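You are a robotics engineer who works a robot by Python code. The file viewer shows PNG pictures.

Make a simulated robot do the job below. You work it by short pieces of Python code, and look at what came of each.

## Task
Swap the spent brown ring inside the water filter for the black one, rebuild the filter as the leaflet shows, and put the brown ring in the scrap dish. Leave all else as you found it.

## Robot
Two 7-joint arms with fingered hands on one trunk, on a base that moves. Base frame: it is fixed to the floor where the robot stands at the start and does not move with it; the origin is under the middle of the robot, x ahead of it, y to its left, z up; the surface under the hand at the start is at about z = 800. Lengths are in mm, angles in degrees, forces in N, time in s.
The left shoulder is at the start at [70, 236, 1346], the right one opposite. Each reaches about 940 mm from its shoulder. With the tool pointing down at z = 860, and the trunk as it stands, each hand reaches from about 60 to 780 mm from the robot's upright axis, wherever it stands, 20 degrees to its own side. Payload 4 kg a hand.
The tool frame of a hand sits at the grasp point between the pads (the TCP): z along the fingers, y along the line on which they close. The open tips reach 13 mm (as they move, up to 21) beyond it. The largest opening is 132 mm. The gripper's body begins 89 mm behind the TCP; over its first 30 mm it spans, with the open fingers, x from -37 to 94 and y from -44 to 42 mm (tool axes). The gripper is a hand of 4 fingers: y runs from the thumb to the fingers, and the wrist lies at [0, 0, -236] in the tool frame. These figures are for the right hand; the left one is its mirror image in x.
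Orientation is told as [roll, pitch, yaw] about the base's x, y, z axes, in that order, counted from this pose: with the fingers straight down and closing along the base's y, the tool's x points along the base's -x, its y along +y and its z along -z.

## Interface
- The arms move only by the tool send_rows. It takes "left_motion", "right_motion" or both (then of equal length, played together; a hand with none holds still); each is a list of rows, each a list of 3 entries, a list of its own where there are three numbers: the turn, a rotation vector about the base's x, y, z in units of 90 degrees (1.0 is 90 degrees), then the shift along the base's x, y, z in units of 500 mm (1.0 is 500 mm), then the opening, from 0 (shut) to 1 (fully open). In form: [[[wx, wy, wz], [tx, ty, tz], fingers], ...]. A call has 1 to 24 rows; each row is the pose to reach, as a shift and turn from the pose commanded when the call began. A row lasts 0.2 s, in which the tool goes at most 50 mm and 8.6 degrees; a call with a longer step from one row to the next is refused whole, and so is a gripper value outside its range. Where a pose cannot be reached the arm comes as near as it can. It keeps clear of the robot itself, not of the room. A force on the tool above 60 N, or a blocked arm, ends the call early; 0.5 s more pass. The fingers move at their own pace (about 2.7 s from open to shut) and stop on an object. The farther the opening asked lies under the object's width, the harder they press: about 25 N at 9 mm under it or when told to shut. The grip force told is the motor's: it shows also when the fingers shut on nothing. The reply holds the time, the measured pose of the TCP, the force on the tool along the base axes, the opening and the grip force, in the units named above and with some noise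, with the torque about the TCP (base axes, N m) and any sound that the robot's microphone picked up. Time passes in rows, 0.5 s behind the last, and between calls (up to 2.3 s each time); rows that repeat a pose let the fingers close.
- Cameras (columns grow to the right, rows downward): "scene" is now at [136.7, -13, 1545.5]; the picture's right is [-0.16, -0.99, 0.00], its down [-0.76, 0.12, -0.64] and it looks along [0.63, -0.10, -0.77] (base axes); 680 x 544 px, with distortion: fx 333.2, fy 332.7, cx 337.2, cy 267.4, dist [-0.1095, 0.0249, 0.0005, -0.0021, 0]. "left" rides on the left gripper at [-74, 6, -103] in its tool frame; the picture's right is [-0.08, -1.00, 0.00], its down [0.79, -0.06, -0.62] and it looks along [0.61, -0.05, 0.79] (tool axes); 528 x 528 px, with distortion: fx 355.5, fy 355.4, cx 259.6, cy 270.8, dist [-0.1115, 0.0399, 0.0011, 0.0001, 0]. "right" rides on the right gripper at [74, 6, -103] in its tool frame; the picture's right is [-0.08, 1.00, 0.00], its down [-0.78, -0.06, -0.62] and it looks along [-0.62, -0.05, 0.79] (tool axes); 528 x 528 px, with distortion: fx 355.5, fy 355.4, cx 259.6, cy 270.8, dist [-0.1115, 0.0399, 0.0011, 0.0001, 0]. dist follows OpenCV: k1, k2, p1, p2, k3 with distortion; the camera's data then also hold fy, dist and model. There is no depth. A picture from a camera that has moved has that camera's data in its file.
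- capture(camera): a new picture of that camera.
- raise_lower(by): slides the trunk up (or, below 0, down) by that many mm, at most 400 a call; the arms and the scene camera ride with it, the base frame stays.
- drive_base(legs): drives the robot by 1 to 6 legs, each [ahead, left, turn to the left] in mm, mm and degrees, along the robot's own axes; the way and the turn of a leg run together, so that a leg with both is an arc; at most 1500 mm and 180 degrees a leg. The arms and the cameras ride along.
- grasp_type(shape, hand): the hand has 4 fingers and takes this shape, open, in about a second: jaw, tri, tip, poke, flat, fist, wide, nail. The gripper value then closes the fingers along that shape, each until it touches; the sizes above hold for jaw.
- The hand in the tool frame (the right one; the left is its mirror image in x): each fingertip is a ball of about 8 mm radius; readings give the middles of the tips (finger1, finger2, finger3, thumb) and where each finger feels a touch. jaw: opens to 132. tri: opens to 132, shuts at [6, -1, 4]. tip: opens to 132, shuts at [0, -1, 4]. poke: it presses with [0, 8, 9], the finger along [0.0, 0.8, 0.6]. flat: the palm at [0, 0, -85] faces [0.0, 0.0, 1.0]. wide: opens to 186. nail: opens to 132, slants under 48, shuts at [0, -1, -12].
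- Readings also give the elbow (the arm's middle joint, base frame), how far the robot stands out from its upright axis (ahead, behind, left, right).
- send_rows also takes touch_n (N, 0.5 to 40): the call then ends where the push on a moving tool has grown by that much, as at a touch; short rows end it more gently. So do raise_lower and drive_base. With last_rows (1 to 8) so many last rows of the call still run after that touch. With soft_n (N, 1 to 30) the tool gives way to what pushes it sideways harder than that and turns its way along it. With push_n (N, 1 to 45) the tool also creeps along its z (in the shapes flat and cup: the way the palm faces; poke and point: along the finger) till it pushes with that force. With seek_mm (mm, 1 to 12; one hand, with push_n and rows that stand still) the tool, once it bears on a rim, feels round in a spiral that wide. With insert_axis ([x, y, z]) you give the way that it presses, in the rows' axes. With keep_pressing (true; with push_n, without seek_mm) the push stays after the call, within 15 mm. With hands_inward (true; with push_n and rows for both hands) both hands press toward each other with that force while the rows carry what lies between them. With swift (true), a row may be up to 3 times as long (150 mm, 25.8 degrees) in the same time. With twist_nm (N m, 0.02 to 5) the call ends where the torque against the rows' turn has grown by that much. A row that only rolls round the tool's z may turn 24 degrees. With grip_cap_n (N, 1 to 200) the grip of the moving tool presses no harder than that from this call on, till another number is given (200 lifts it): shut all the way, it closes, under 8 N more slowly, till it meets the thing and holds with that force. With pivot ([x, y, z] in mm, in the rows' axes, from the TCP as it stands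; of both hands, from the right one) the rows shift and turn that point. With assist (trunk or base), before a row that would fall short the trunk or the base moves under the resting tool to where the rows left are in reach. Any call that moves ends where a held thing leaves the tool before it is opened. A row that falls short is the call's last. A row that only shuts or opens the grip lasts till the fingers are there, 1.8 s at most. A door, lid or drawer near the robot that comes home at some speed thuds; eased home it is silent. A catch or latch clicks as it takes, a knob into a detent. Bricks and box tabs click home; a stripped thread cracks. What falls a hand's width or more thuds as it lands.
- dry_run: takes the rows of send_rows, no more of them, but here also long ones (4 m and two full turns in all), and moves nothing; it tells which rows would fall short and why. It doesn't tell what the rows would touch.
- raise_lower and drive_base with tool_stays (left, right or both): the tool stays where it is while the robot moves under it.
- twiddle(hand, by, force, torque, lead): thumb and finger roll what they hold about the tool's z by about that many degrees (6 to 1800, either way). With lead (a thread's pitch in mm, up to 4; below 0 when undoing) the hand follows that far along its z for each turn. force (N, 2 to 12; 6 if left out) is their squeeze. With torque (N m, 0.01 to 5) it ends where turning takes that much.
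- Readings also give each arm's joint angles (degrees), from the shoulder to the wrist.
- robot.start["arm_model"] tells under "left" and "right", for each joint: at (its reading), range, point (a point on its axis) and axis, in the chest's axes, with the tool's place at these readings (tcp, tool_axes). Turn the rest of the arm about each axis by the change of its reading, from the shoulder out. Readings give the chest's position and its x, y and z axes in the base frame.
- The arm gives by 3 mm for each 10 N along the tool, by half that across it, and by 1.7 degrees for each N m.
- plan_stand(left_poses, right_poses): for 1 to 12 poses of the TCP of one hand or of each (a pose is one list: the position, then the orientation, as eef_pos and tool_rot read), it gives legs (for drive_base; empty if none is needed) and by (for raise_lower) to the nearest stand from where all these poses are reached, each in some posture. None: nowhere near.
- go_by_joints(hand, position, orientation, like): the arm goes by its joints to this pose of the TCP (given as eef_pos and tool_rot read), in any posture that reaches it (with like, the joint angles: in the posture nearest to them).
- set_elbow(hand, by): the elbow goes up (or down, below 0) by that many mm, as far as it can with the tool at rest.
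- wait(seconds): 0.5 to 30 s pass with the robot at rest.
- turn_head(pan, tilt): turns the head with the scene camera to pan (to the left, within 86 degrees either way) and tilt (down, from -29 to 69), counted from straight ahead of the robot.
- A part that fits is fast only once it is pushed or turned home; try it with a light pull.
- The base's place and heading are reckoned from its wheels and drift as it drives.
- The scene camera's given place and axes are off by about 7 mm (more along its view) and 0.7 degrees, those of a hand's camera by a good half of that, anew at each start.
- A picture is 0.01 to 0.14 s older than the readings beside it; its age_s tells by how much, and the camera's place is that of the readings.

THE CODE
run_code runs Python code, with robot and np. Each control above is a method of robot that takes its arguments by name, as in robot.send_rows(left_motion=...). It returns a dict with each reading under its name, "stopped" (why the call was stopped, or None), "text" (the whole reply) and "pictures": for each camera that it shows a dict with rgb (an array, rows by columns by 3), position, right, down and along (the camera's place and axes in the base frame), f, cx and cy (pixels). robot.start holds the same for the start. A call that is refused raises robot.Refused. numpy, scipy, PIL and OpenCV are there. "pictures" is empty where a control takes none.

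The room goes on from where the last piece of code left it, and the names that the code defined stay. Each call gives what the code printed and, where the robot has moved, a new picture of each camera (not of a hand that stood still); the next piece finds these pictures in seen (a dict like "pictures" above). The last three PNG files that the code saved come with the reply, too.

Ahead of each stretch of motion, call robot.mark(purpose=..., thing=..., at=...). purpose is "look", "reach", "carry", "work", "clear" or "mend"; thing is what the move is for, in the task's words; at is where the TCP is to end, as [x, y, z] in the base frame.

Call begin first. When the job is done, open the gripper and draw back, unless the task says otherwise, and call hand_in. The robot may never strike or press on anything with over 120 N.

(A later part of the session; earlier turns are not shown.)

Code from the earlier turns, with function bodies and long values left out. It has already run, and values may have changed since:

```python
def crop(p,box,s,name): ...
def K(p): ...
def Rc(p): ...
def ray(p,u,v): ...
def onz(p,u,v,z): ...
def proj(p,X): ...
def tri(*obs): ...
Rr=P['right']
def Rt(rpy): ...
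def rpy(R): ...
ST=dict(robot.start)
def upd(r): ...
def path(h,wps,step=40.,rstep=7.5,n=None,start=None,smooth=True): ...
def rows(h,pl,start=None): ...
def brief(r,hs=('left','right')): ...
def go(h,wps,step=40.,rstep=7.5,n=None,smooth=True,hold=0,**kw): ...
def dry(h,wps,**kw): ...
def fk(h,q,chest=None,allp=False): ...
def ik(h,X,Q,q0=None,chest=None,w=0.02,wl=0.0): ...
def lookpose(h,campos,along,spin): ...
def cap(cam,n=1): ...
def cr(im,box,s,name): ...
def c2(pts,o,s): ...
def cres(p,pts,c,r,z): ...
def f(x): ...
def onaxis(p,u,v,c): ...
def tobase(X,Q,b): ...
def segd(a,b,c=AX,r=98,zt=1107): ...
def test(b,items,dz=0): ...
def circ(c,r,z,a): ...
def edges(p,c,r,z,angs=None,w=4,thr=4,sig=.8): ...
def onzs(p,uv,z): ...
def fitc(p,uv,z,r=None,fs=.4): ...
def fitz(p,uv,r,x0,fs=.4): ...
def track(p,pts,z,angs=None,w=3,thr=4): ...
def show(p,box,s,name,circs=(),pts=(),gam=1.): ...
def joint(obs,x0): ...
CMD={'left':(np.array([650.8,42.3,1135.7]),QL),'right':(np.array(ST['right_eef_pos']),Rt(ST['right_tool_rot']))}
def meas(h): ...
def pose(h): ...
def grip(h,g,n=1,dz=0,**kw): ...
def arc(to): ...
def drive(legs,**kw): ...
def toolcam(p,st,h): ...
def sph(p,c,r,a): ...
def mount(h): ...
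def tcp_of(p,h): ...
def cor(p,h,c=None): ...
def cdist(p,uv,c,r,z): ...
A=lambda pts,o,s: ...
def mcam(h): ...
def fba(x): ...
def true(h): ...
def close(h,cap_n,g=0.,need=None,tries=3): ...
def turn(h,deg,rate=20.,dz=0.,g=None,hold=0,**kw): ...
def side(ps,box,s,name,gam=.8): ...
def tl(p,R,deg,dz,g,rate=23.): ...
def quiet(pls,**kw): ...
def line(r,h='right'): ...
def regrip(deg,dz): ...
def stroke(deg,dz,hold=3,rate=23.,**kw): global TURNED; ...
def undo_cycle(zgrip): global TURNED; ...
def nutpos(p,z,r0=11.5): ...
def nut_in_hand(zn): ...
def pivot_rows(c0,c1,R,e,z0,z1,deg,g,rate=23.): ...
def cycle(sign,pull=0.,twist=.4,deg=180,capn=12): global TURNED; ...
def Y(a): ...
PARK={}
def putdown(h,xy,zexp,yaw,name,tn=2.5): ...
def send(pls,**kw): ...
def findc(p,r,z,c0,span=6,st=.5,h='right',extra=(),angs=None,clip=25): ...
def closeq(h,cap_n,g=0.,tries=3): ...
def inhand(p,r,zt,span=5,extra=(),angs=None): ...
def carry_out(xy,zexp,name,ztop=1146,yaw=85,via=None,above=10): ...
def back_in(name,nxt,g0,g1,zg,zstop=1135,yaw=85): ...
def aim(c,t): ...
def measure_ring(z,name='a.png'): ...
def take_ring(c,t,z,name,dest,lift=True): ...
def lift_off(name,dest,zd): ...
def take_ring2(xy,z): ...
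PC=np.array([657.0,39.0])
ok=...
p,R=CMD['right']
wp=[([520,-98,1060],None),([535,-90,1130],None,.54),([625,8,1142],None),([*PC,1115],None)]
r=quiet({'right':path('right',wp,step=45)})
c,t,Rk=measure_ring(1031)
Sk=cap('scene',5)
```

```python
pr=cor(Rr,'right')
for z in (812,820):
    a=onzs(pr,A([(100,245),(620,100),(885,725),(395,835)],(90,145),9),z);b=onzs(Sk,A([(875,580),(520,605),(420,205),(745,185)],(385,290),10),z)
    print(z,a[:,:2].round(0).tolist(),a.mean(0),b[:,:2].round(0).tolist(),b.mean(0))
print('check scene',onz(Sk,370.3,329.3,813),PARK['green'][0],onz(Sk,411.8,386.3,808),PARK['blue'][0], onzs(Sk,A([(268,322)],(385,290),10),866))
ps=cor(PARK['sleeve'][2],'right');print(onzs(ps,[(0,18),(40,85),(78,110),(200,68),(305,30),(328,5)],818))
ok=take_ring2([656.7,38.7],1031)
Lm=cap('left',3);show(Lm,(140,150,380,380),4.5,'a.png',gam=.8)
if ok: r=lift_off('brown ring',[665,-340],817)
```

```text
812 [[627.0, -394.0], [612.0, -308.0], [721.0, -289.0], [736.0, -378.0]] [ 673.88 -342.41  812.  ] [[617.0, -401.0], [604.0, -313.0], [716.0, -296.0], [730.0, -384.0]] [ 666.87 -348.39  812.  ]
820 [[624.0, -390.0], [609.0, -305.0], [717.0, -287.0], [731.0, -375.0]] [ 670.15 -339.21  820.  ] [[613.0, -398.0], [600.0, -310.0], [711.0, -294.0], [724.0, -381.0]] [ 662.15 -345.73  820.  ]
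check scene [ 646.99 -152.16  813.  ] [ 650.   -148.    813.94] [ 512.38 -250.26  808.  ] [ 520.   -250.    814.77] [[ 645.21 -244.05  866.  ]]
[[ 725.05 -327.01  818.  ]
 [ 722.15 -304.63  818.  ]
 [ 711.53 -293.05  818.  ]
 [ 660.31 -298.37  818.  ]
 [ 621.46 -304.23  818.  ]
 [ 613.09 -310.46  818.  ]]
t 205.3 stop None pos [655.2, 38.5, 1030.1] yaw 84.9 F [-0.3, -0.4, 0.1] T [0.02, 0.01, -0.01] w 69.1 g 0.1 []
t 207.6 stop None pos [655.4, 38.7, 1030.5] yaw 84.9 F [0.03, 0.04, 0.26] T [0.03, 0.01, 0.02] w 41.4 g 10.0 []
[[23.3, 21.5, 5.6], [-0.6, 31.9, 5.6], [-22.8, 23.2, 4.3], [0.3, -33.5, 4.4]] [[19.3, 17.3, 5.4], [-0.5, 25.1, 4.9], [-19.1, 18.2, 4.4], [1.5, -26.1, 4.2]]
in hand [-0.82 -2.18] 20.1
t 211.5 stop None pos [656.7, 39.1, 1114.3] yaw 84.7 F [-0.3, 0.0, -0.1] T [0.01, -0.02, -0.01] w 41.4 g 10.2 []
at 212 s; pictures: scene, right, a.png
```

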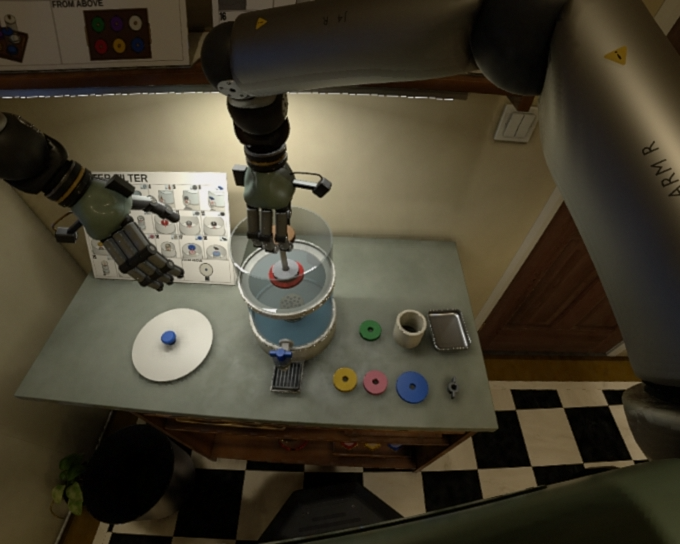

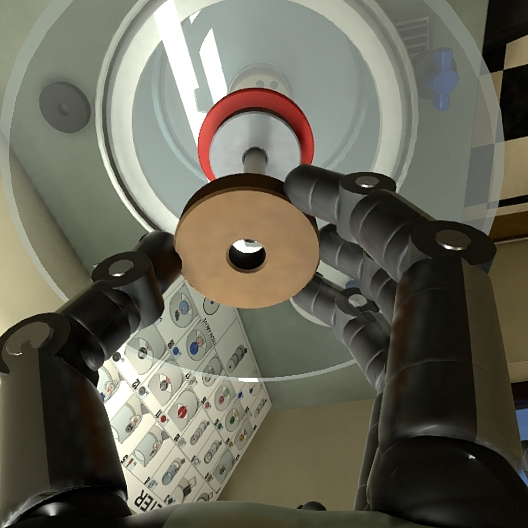

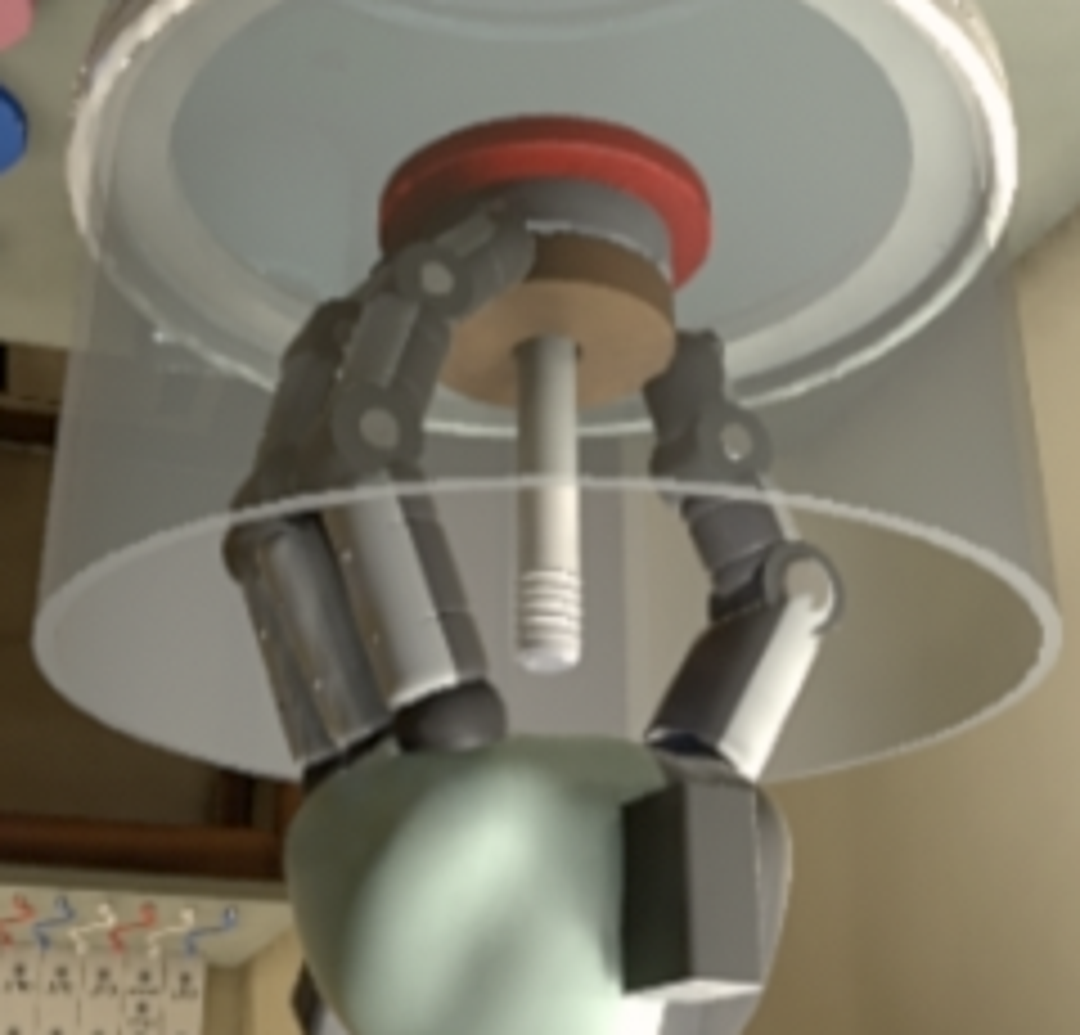

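```python
p,R=CMD['right']
robot.mark(purpose='carry',thing='brown ring to the scrap dish',at=[671,-341,819])
wp=[([p[0],p[1],1138],None),([665,-190,1128],Y(93)),([671,-341,930],Y(98.5)),([671,-341,845],None)]
r=quiet({'right':path('right',wp,step=42)});line(r)
Rd=cap('right',3);pd=cor(Rd,'right');Lq=cap('left',4)
u=np.array([np.cos(np.radians(8.5)),np.sin(np.radians(8.5)),0]);v=np.array([-u[1],u[0],0]);c=np.array([670,-341,818.])
pts=np.concatenate([proj(pd,[c+u*a*55+v*b*43.5 for a,b in[(s,1) for s in np.linspace(-1,1,12)]+[(s,-1) for s in np.linspace(-1,1,12)]+[(1,s) for s in np.linspace(-1,1,12)]+[(-1,s) for s in np.linspace(-1,1,12)]])])
show(pd,(50,20,470,380),3,'a.png',pts=pts,gam=.6)
pl_=cor(Lq,'left');ub,xb,e=track(pl_,[(373,130),(410,128),(391,117),(391,146)],813.5,w=2);print('black from left',xb,e)
pk=cor(Rk,'right');ub2,xb2,e=track(pk,[(39,104),(90,112),(62,84),(68,133)],813.5,w=2);print('black from right',xb2,e)
BK=np.array([(xb[0]+xb2[0])/2,(xb[1]+xb2[1])/2,814])
for th in (45,52,60):
    print(th);test((102,-132,th),[('right',BK.round(0).tolist(),70),('right',(BK+[0,0,90]).round(0).tolist(),70),('right',[790,-230,950],85)])
```

```text
t 215.6 stop None pos [670.5, -342.9, 844.9] yaw 98.2 F [0.5, 1.1, -0.4] T [-0.03, -0.01, -0.02] w 41.4 g 10.1 []
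black from left [873.61  22.14  26.78] 0.13
black from right [871.89  15.51  28.92] 0.59
45
   right [873.0, 19.0, 814.0] 70 [  69.61   53.1  -102.93   44.39  -60.26   11.38  -14.79] 0.0 elbow [ 673.68 -138.72 1257.43] clear 68 171
   right [873.0, 19.0, 904.0] 70 [  84.49   60.81 -109.17   58.49  -67.89    9.91  -10.45] 0.0 elbow [ 687.51 -173.05 1316.21] clear 114 240
   right [790, -230, 950] 85 [ 45.34 106.54 -74.99 100.92 -60.07   6.19 -27.82] 0.0 elbow [ 612.4  -404.34 1400.08] clear 219 376
52
   right [873.0, 19.0, 814.0] 70 [ 64.79  65.56 -98.54  52.79 -58.2    9.93 -12.66] 0.0 elbow [ 685.64 -143.71 1267.74] clear 74 184
   right [873.0, 19.0, 904.0] 70 [  80.89   73.29 -103.97   64.37  -68.26    7.21  -10.75] 0.0 elbow [ 693.53 -177.05 1317.3 ] clear 115 243
   right [790, -230, 950] 85 [ 47.93 115.76 -86.52 102.52 -52.02   9.39 -27.96] 0.0 elbow [ 609.56 -376.12 1428.88] clear 219 362
60
   right [873.0, 19.0, 814.0] 70 [ 55.66  77.73 -93.99  59.48 -53.35  11.83  -9.59] 0.0 elbow [ 691.51 -136.39 1284.51] clear 77 196
   right [873.0, 19.0, 904.0] 70 [ 68.91  86.23 -93.15  69.18 -66.77   7.08 -11.09] 0.0 elbow [ 693.45 -173.35 1324.13] clear 115 246
   right [790, -230, 950] 85 [ 48.58 124.53 -98.12 102.58 -43.07  13.02 -28.6 ] 0.0 elbow [ 605.59 -337.07 1455.27] clear 219 348
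at 216 s; pictures: scene, right, a.png
```

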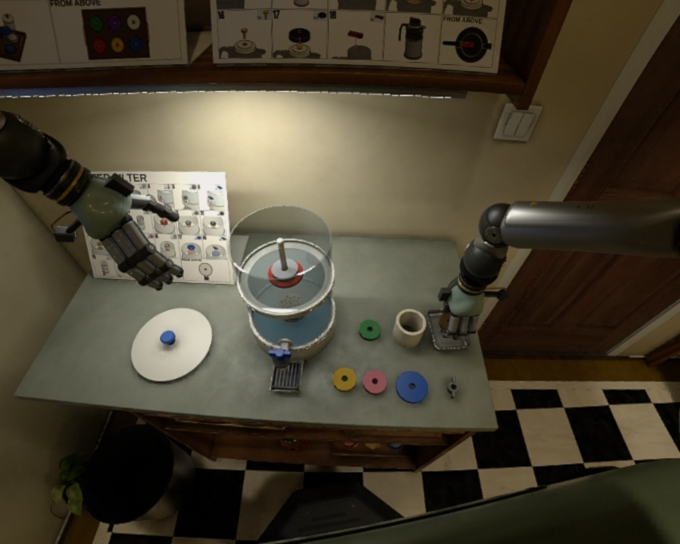

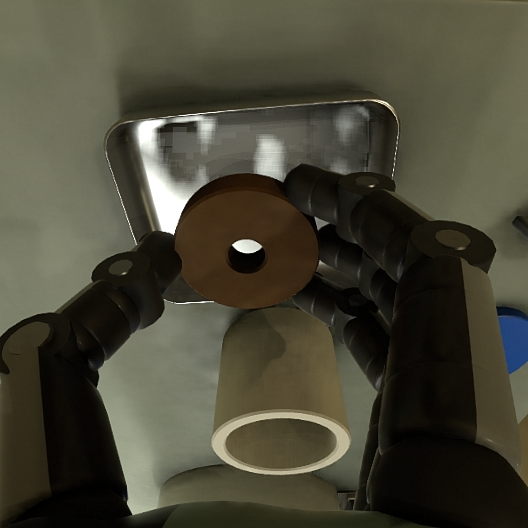

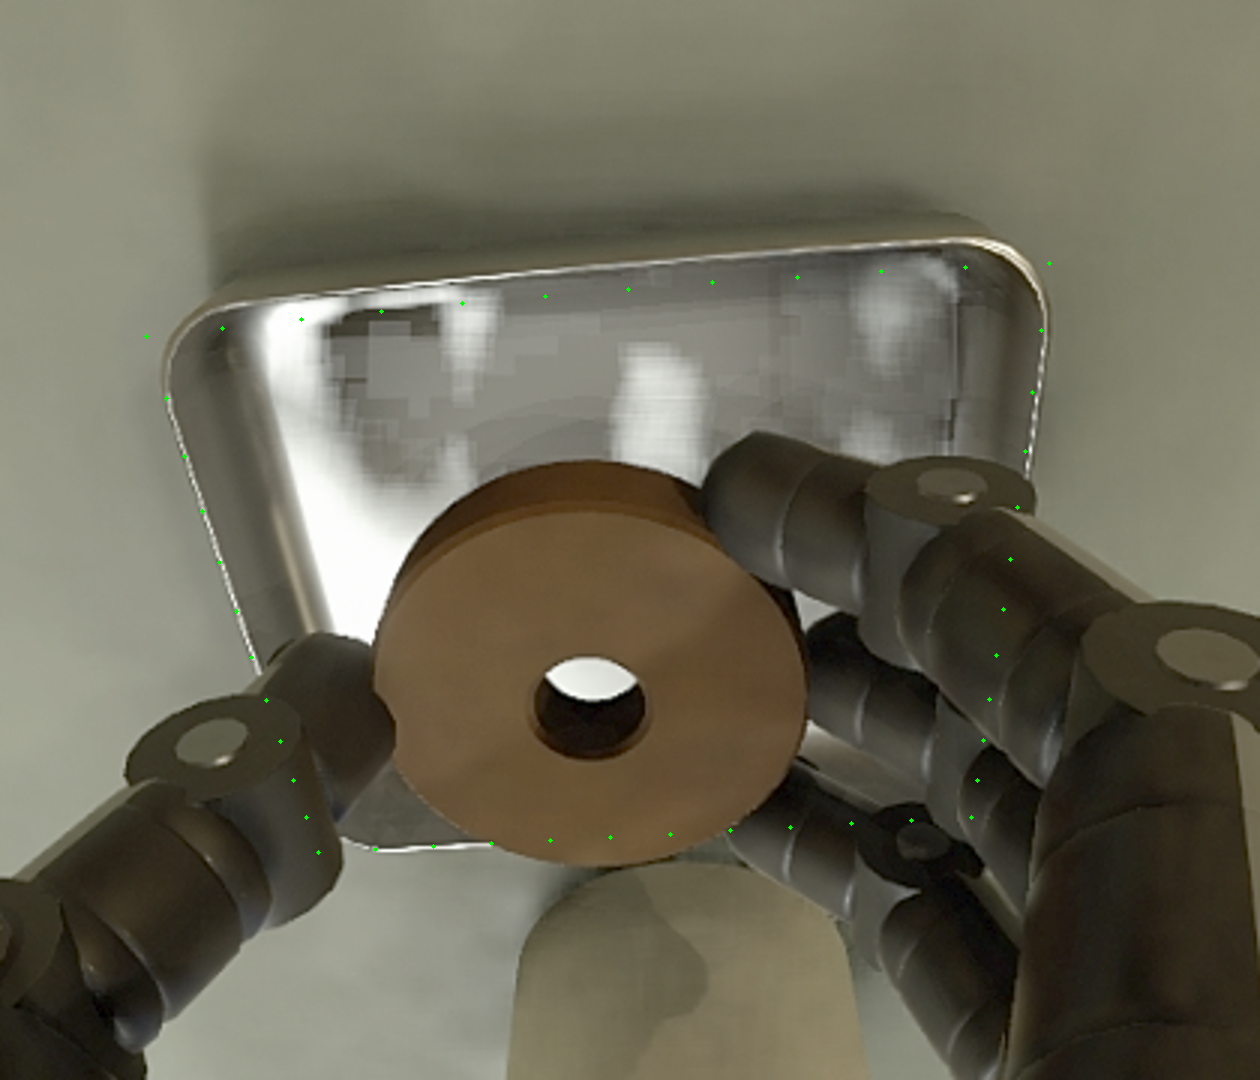

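```python
r=quiet({'right':path('right',[([672.5,-341,817],None)],step=4,smooth=False)},touch_n=2.5);line(r)
robot.mark(purpose='clear',thing='brown ring in the scrap dish',at=[740,-260,940])
p,R=CMD['right']
r=quiet({'right':[(p,R,.46)]});line(r)
wp=[([672.5,-341,870],None,.46),([700,-320,935],Y(93),.54),([770,-240,945],Y(85),.54)]
r=quiet({'right':path('right',wp,step=40)});line(r);print(ST['right_elbow'],ST['right_joint angles'])
Sm=cap('scene',3);Rm=cap('right',3);Lm2=cap('left',3)
```

```text
t 218.0 stop stopped in row 8 (right hand): the force on the tool changed by as much as was asked; the commanded pose now lies on the row's line, as far along as the tool got pos [671.5, -339.4, 819.6] yaw 98.2 F [0.0, -0.7, 0.6] T [0.01, 0.05, 0.01] w 40.4 g 10.2 []
t 219.7 stop None pos [671.0, -339.6, 819.6] yaw 98.2 F [-0.21, -0.2, 1.48] T [0.01, 0.1, -0.07] w 62.3 g 0.1 []
t 221.9 stop None pos [770.4, -240.1, 942.9] yaw 85.1 F [0.6, -0.4, -1.1] T [0.02, 0.0, -0.03] w 71.0 g 0.0 []
[569.2, -423.1, 1348.7] [93.6, 33.0, -113.4, 72.7, -70.1, 9.1, -29.9]
at 222 s; pictures: scene, right
```

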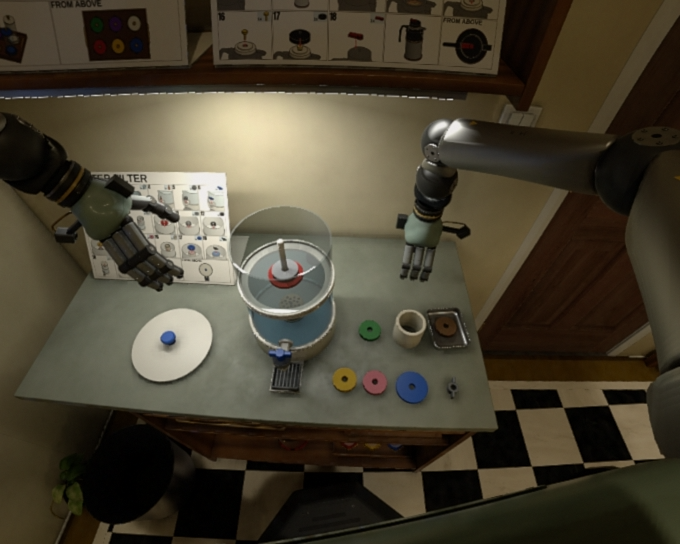

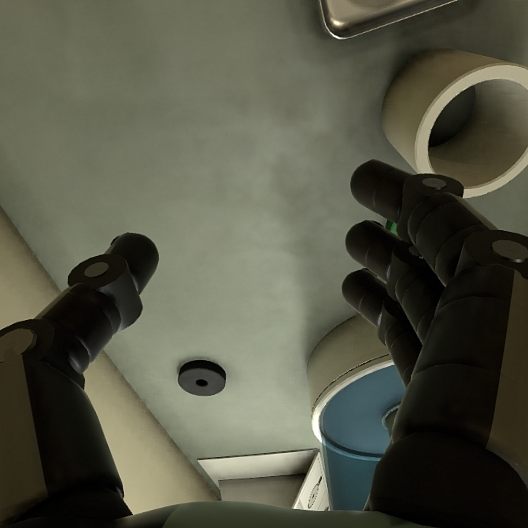

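```python
pm=cor(Rm,'right');print(onzs(pm,[(0,205),(105,355),(190,450)],800.5))
ub,xb,e=track(pm,[(180,381),(226,381),(203,369),(203,395)],813.5,w=2);print(xb,e)
WPOSE=list(ST['robot x, y, heading']);print(WPOSE)
robot.mark(purpose='reach',thing='black ring',at=[873,19,814])
r=drive([[0,0,34]],tool_stays='right')
```

```text
[[ 984.   -223.35  800.5 ]
 [ 976.74  -32.85  800.5 ]
 [ 947.55  201.72  800.5 ]]
[875.88  13.58  26.51] 0.16
[102.4, -131.6, 14.6]
t 227.2 stopped None
left eef_pos=[316.4, 414.7, 1146.6] tool_rot=[-2.5, 29.7, 141.2] ft_force=[-0.1, 0.3, -0.3] torque=[0.01, 0.04, -0.01] gripper_width=118.2 grip_force=0.0 joint angles=[115.9, 56.1, -111.5, 103.5, -59.9, 29.9, -31.0] elbow=[-95.8, 410.1, 1427.0]
right eef_pos=[769.7, -243.3, 942.1] tool_rot=[0.1, -0.2, 84.9] ft_force=[-0.3, 0.1, -0.8] torque=[0.02, 0.0, 0.0] gripper_width=71.1 grip_force=0.0 joint angles=[96.5, 92.6, -111.6, 100.2, -74.9, -2.8, -29.4] elbow=[595.1, -454.0, 1329.2]
chest position: [105.0, -127.4, 1341.3]
[ 102.4 -131.6   14.6] [ 104.6 -131.6   48.1]
at 227 s; pictures: scene, right, left
```

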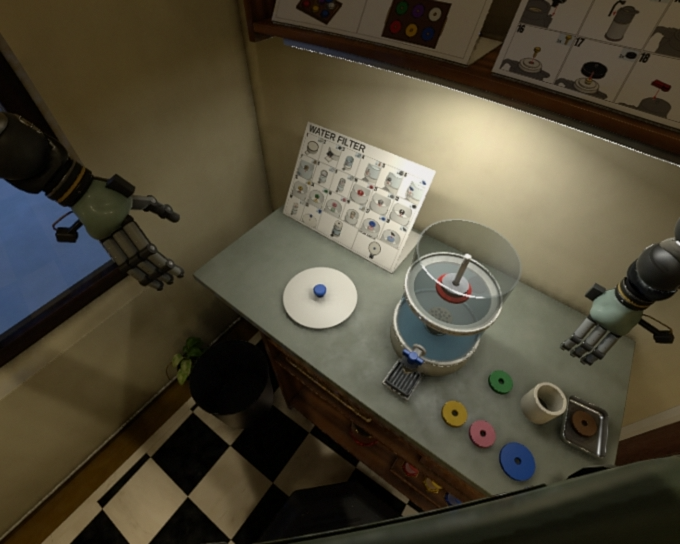

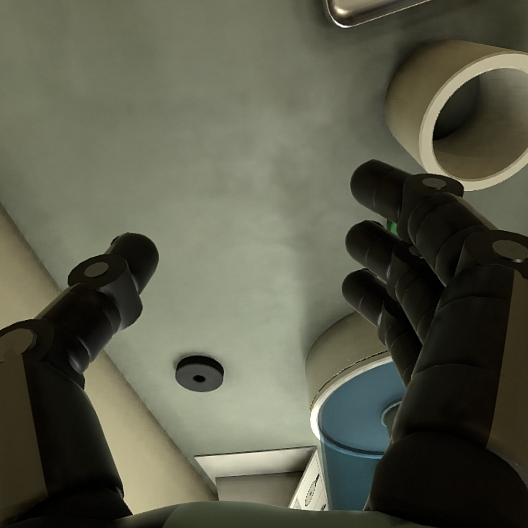

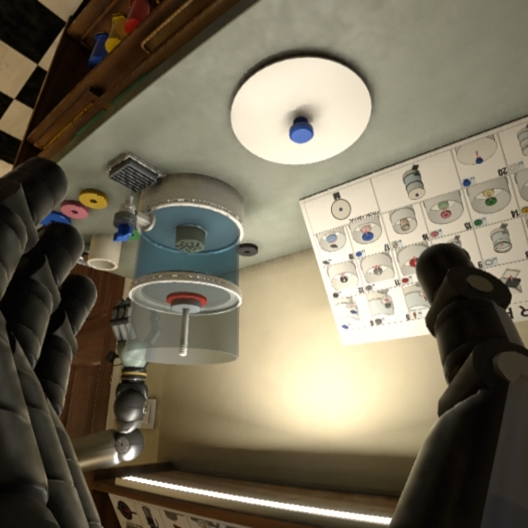

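```python
Rn2=cap('right',3);pm=cor(Rn2,'right')
ub,xb,e=track(pm,[(177,376),(223,376),(200,365),(200,391)],813.5,w=2);print(xb,e)
CMD['right']=(CMD['right'][0],Y(85))
wp=[([858,-130,900],Y(80)),([xb[0],xb[1]-20,868],Y(75))]
r=dry('right',wp+[([xb[0]-1.3,xb[1],814],Y(75))])
if 'every row' in r['text']:
    r=quiet({'right':path('right',wp,step=30)});line(r);print(ST['right_elbow'],ST['right_joint angles'])
    el=np.array(ST['right_elbow']);wr=np.array(ST['right_eef_pos'])+[0,0,236];print('clear now',segd(el,wr,r=97,zt=1102))
    Ro=cap('right',3);c,s=findc(Ro,26.2,813.5,xb[:2],span=8);t,Q=tcp_of(Ro,'right');print(c,s,t)
    show(cor(Ro,'right'),(150,100,380,320),4,'a.png',circs=[(*c,26.2,813.5)],gam=.6)
    Lo=cap('left',3);show(Lo,(60,160,330,528),3,'b.png',gam=.7)
```

```text
[877.24  -0.28  26.28] 0.12
10 every row is in reach
right fingertips at the last pose, as now bent (base frame): [[828.0, -10.0, 809.0], [834.0, 12.0, 809.0], [840.0, 34.0, 809.0], [919.0, -11.0, 810.0]]
t 229.9 stop None pos [878.2, -19.3, 867.2] yaw 75.0 F [0.0, -1.1, 0.2] T [-0.01, 0.01, 0.03] w 71.1 g 0.1 []
[663.6, -183.6, 1292.4] [81.7, 44.3, -112.8, 46.8, -64.1, 14.7, -19.6]
clear now 110
[878.87   5.97] 18.6 [879.25 -18.64 867.15]
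at 230 s; pictures: scene, right, a.png, b.png
```

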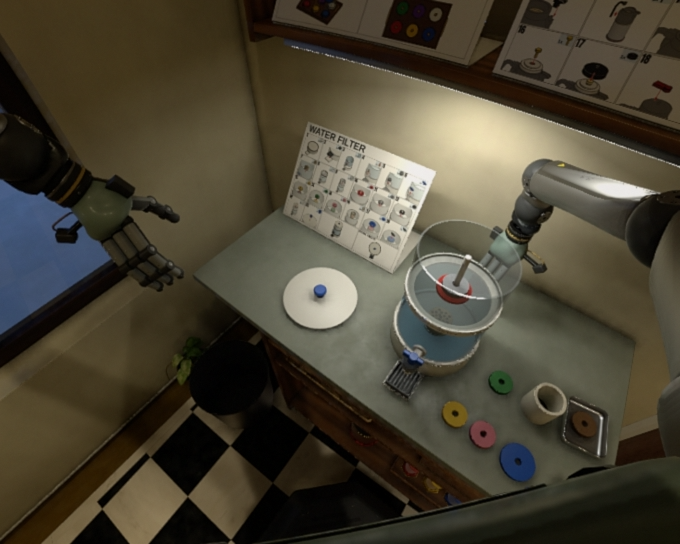

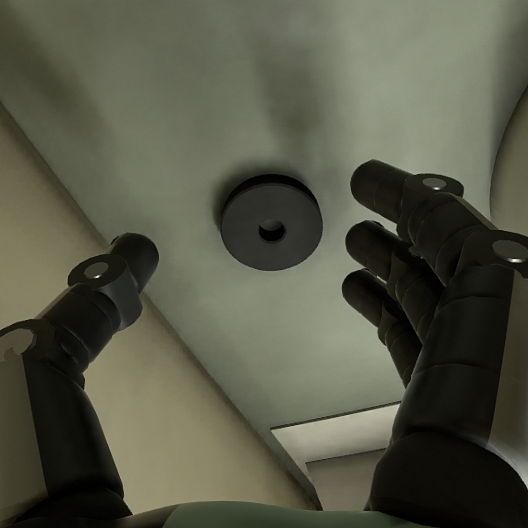

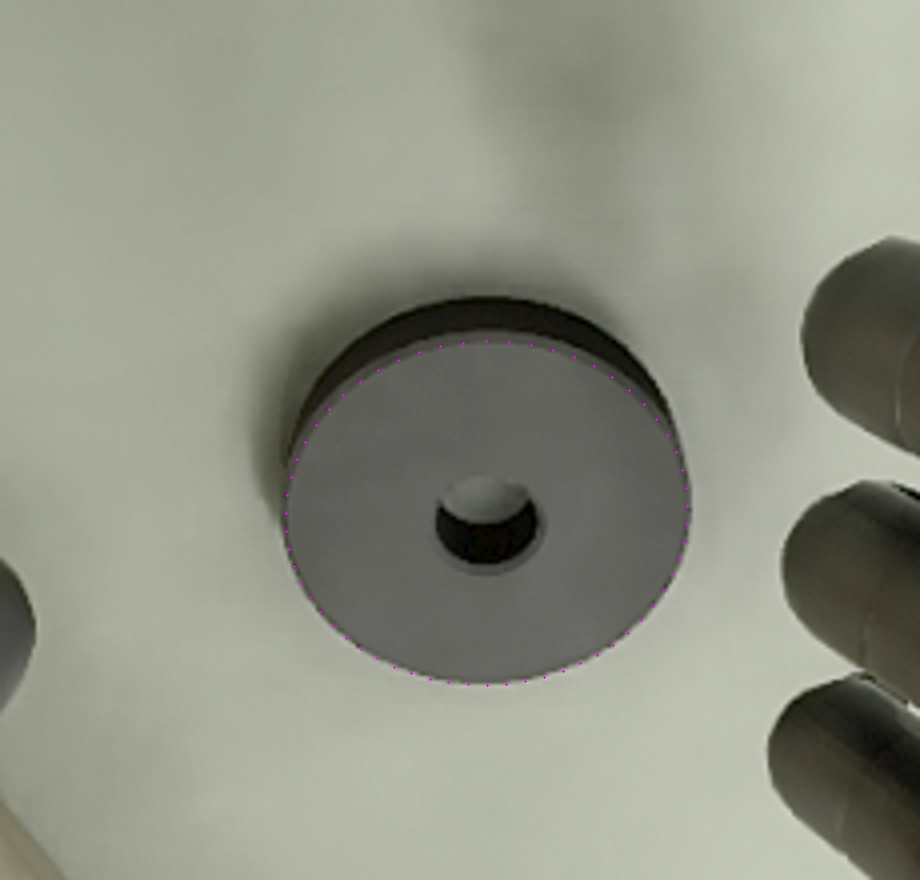

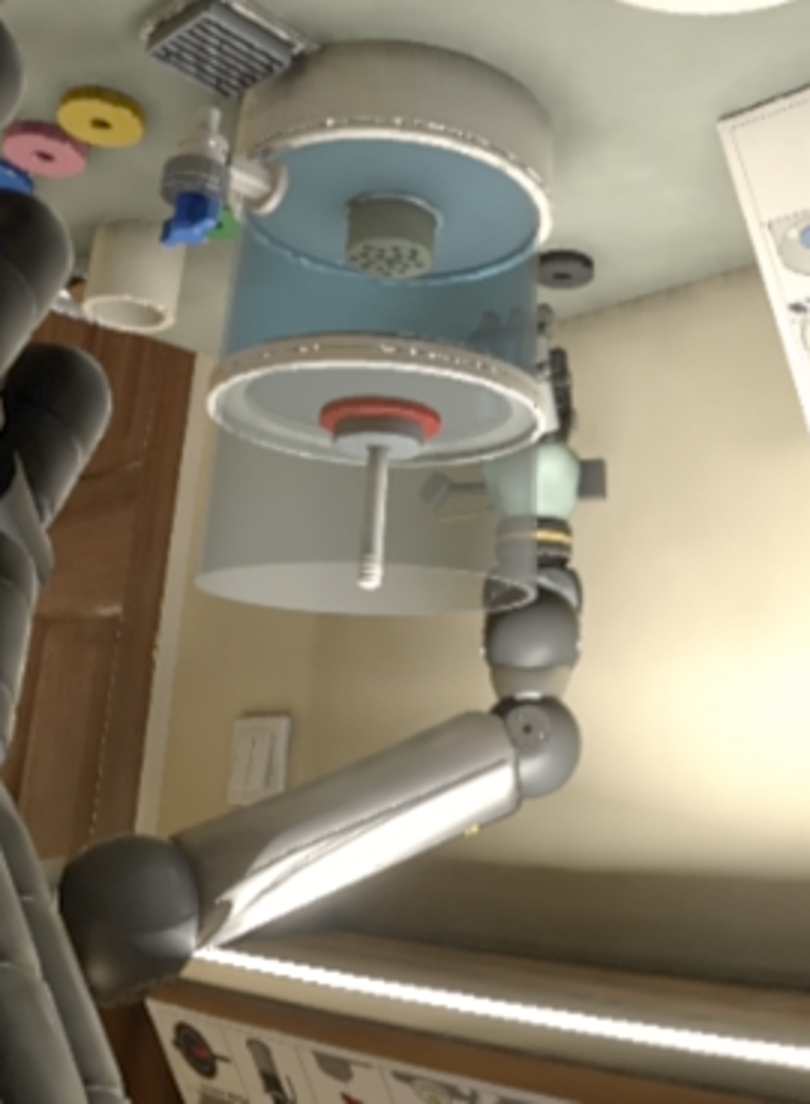

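```python
xy=aim(c,t);print(xy)
r=quiet({'right':path('right',[([*xy,840],None),([*xy,815.2],None,.52)],step=15)});line(r)
Rp=cap('right',2);print('before',inhand(Rp,26.2,1.5))
if not r['stopped']:
    r=closeq('right',10)
    Rp2=cap('right',2);print('held',inhand(Rp2,26.2,1.5))
```

```text
[875.51   4.69]
t 232.3 stop None pos [876.8, 6.5, 815.6] yaw 75.0 F [0.0, -0.1, -0.3] T [-0.02, 0.0, 0.01] w 69.6 g 0.0 []
before (array([ 0.11, -2.49]), np.float64(16.1))
t 234.8 stop None pos [876.8, 6.6, 815.5] yaw 75.0 F [0.02, -0.04, 0.0] T [0.03, 0.0, -0.01] w 41.3 g 10.4 []
[[23.4, 21.0, 5.1], [0.3, 29.7, 5.0], [-23.6, 21.2, 4.5], [0.0, -33.9, 3.0]] [[19.0, 15.6, 4.8], [0.0, 24.2, 5.0], [-20.2, 15.5, 4.8], [-0.3, -27.3, 2.9]]
held (array([-0.01, -2.46]), np.float64(12.1))
at 235 s; pictures: scene, right
```

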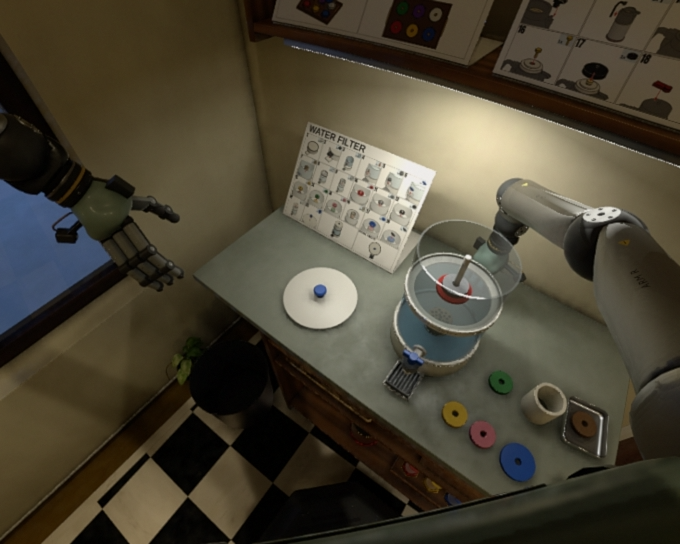

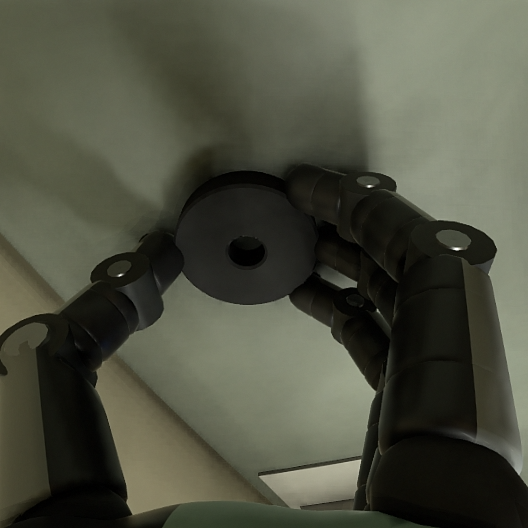

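```python
robot.mark(purpose='carry',thing='black ring',at=[657,39,1031])
p,R=CMD['right']
wp=[([p[0],p[1],850],None),([858,-130,905],Y(80)),([735,-195,945],Y(85))]
r=quiet({'right':path('right',wp,step=35)});line(r)
if not r['stopped'] and ST['right_gripper_width']>35:
    r=drive([[0,0,round(WPOSE[2]-ST['robot x, y, heading'][2],1)]],tool_stays='right')
    CMD['right']=(CMD['right'][0],Y(85))
    Lr=cap('left',4);Sr=cap('scene',3);Rq=cap('right',3)
    pl_=cor(Lr,'left')
    c1,s=findc(Lr,36,1003,[657,38],span=14,st=1,h='left',extra=[(96.2,1101.4)]);print('axis now from left',c1,s)
    c0,s=findc(Lm2,36,1003,[657,38],span=14,st=1,h='left',extra=[(96.2,1101.4)]);print('axis before from left',c0,s)
    side([Lm2,Lr],(100,100,420,350),2.5,'a.png')
```

```text
t 238.1 stop None pos [735.3, -195.6, 944.5] yaw 84.6 F [1.0, 0.4, 0.3] T [-0.02, 0.02, 0.02] w 41.3 g 9.8 []
t 243.2 stopped None
left eef_pos=[573.3, 217.6, 1145.3] tool_rot=[-2.4, 29.7, 109.0] ft_force=[0.2, 0.1, 0.7] torque=[-0.02, -0.01, 0.01] gripper_width=118.2 grip_force=0.1 joint angles=[116.4, 56.3, -111.5, 103.9, -60.1, 30.0, -30.8] elbow=[219.3, 434.7, 1424.8]
right eef_pos=[736.2, -181.6, 945.9] tool_rot=[0.2, 0.0, 85.9] ft_force=[-0.8, 0.1, 0.0] torque=[0.0, 0.01, -0.01] gripper_width=40.6 grip_force=9.6 joint angles=[92.0, 32.1, -108.2, 80.0, -73.3, 4.5, -21.6] elbow=[575.1, -404.8, 1340.5]
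right_touch: [[18.8, 15.6, 6.1], [0.0, 24.1, 4.6], [-20.7, 15.5, 5.3], [-0.7, -27.5, 3.6]] | chest position: [105.9, -127.1, 1338.6]
[ 104.6 -131.6   48.1] [ 104.7 -127.2   16. ]
axis now from left [657.25  38.25] 16.5
axis before from left [656.75  40.25] 16.6
at 243 s; pictures: scene, right, left, a.png
```

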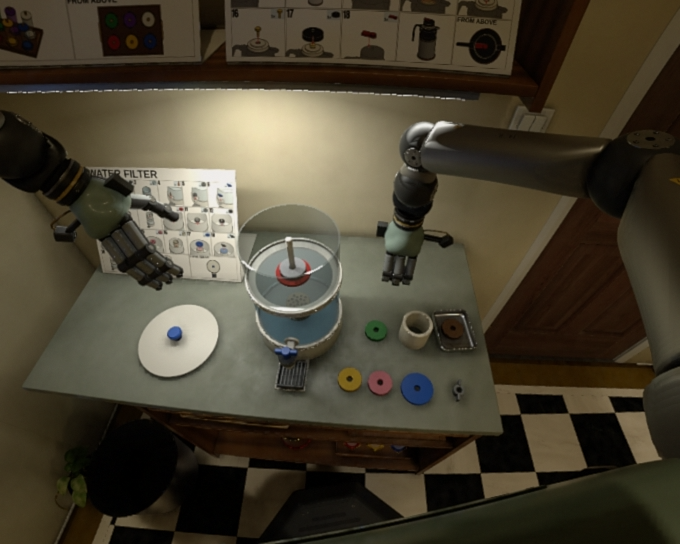

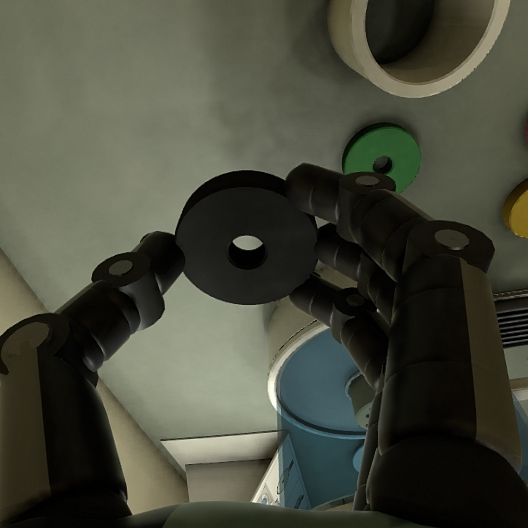

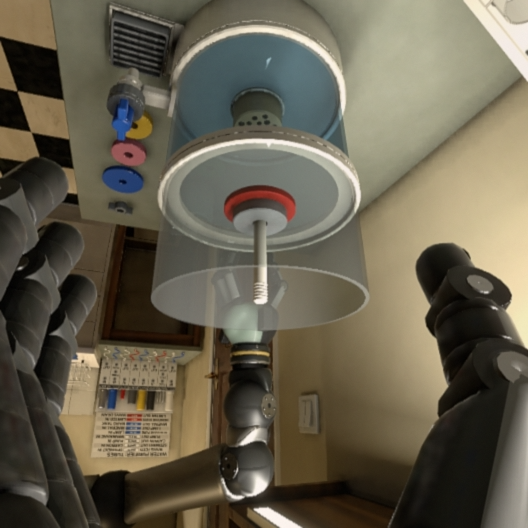

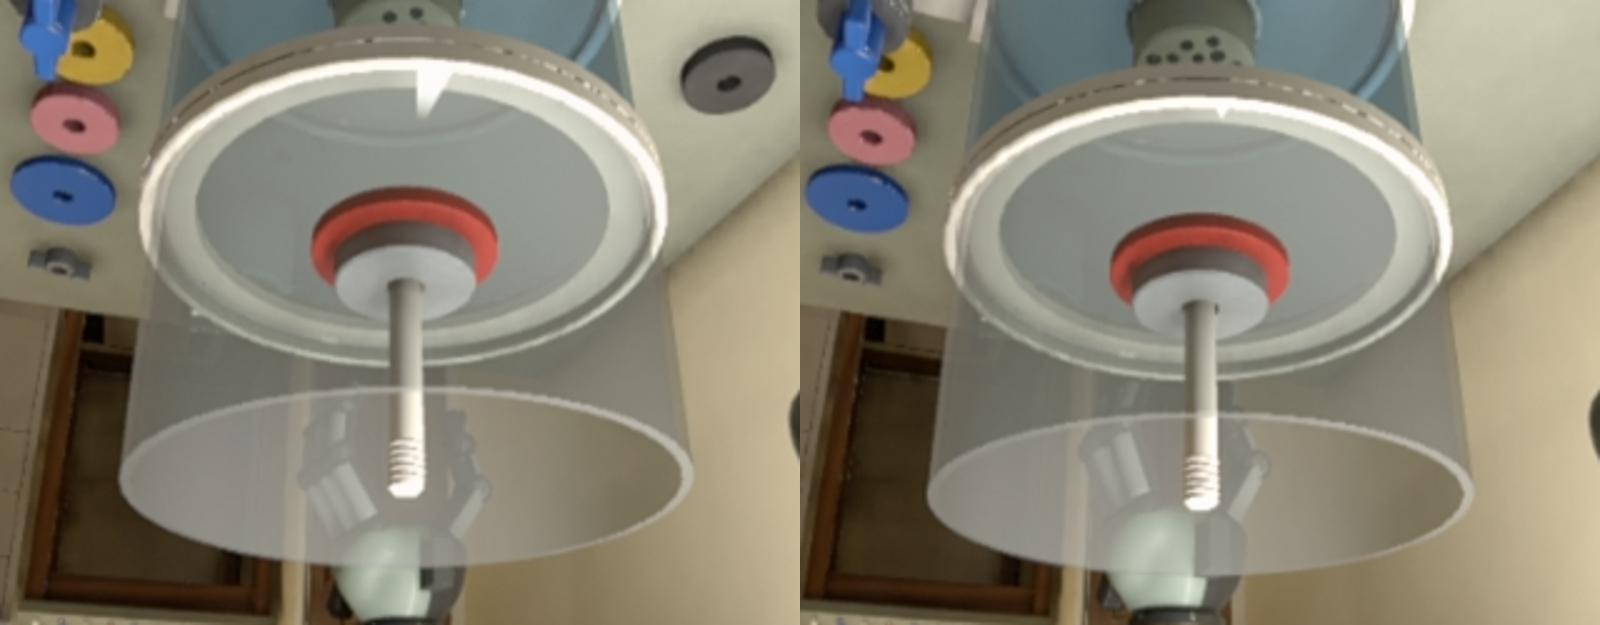

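```python
PC=np.array([656.0,38.5])
wp=[([680,-175,1010],None),([662,-150,1130],None),([657,-20,1143],None),([*PC,1140],None),([*PC,1120],None)]
r=quiet({'right':path('right',wp,step=38)+[(np.r_[PC,1120],Y(85),0.)]});line(r)
def offset(ztop_below,r_in=26.2,zt=1.5,name='a.png',rb=26.2,extra=(),R_=None):
    R_=cap('right',3) if R_ is None else R_;p=cor(R_,'right');t,Q=tcp_of(R_,'right')
    ch,s1=findc(R_,r_in,t[2]-zt,t[:2],span=5,extra=[(7.4,t[2]-zt)])
    cr,s2=findc(R_,94.6+1.5,1101.4,t[:2],span=6,extra=[(93.1,1101.4)])
    cb,s3=findc(R_,rb,ztop_below,t[:2],span=6,extra=extra,angs=np.arange(170,360,4))
    print('tcp',t,'held',ch,s1,'rim',cr,s2,'below',cb,s3,'| need',cb-ch,cr-ch)
    show(p,(160,70,350,320),5,name,circs=[(*ch,r_in,t[2]-zt),(*ch,7.4,t[2]-zt),(*cb,rb,ztop_below),(*cb,4.7,1098)],gam=.7)
    return ch,cb,cr,t
ch,cb,cr,t=offset(1017.5,extra=[(35.6,1004)])
Ls=cap('left',3);show(Ls,(200,180,330,370),6,'b.png',gam=.7)
```

```text
t 247.0 stop None pos [655.5, 38.9, 1120.4] yaw 86.0 F [-0.4, 0.2, 0.1] T [-0.02, 0.01, 0.0] w 40.2 g 9.5 []
tcp [ 656.93   37.71 1119.31] held [659.43  37.46] 19.8 rim [656.3   36.21] 9.6 below [657.8   35.46] 25.0 | need [-1.62 -2.  ] [-3.12 -1.25]
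at 247 s; pictures: scene, right, a.png, b.png
```

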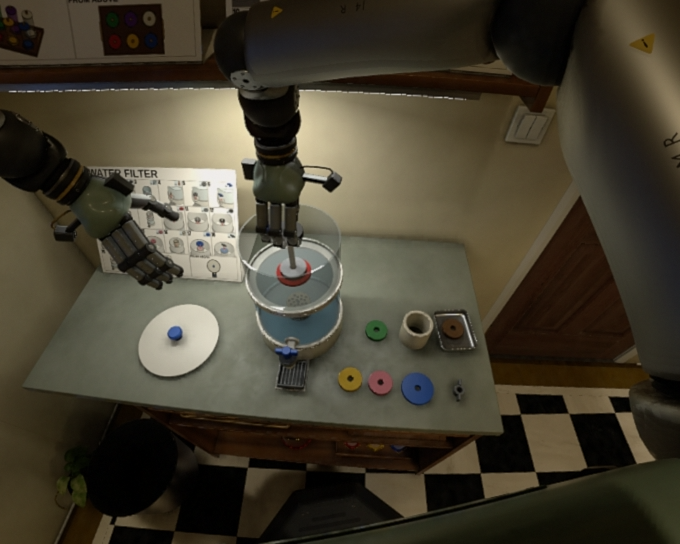

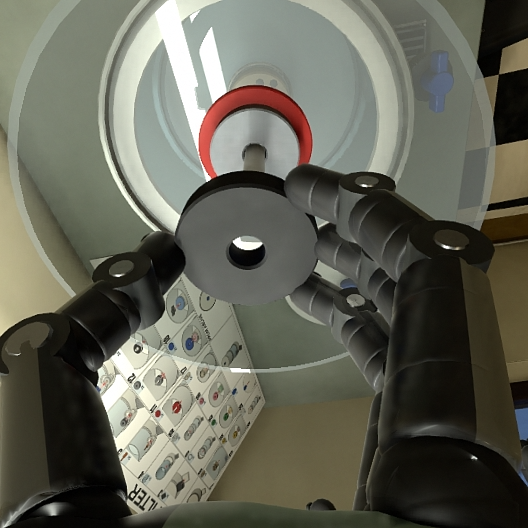

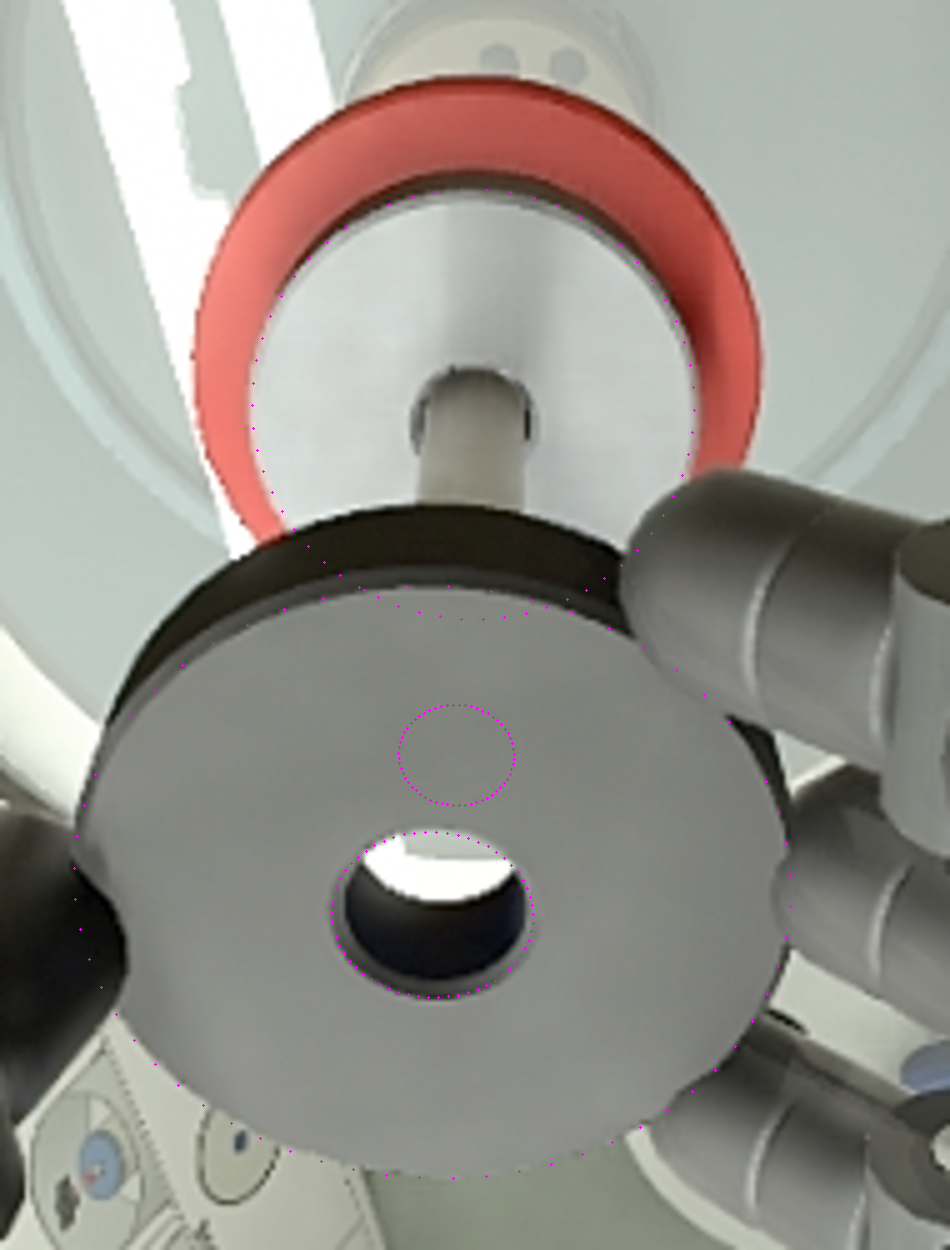

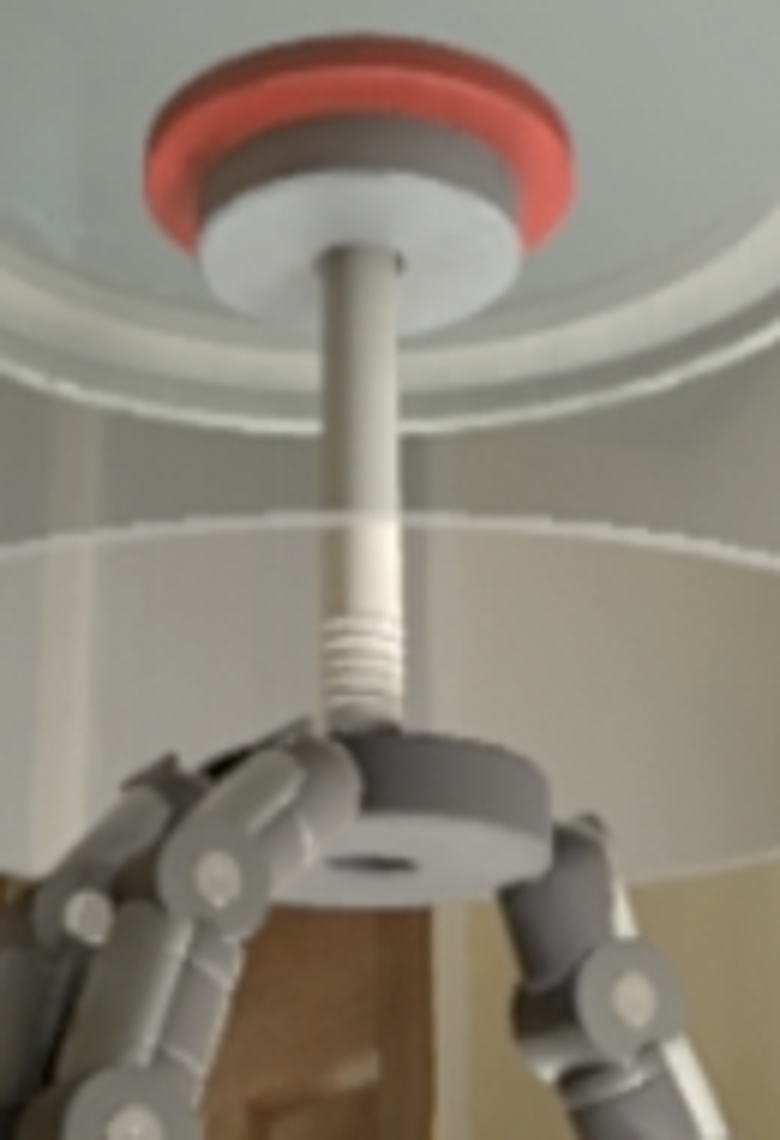

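```python
p,R=CMD['right'];xy=p[:2]+[-1.9,-2.0]
r=quiet({'right':[(np.r_[xy,1118],R,0.),(np.r_[xy,1116],R,0.)]});line(r)
ch,cb,cr,t=offset(1017.5,zt=2.3,extra=[(35.6,1004)])
need=cb+[-.25,.4]-ch;print(need)
if np.linalg.norm(need)<1.6:
    xy=xy+need*.6
    r=quiet({'right':path('right',[([*xy,1113],None),([*xy,1096],None)],step=3,smooth=False)},touch_n=3.5);line(r)
```

```text
t 247.8 stop None pos [656.5, 38.1, 1116.5] yaw 85.9 F [-0.6, 0.0, -0.8] T [0.01, -0.03, 0.02] w 40.2 g 9.6 []
tcp [ 655.98   37.88 1116.15] held [658.48  38.25] 20.0 rim [657.11  38.75] 9.4 below [657.98  37.38] 25.0 | need [-0.5  -0.88] [-1.38  0.5 ]
[-0.75 -0.48]
t 249.5 stop None pos [654.5, 37.5, 1097.0] yaw 85.9 F [1.0, 2.1, 0.0] T [0.0, -0.01, -0.03] w 40.2 g 9.9 []
at 250 s; pictures: scene, right, a.png
```

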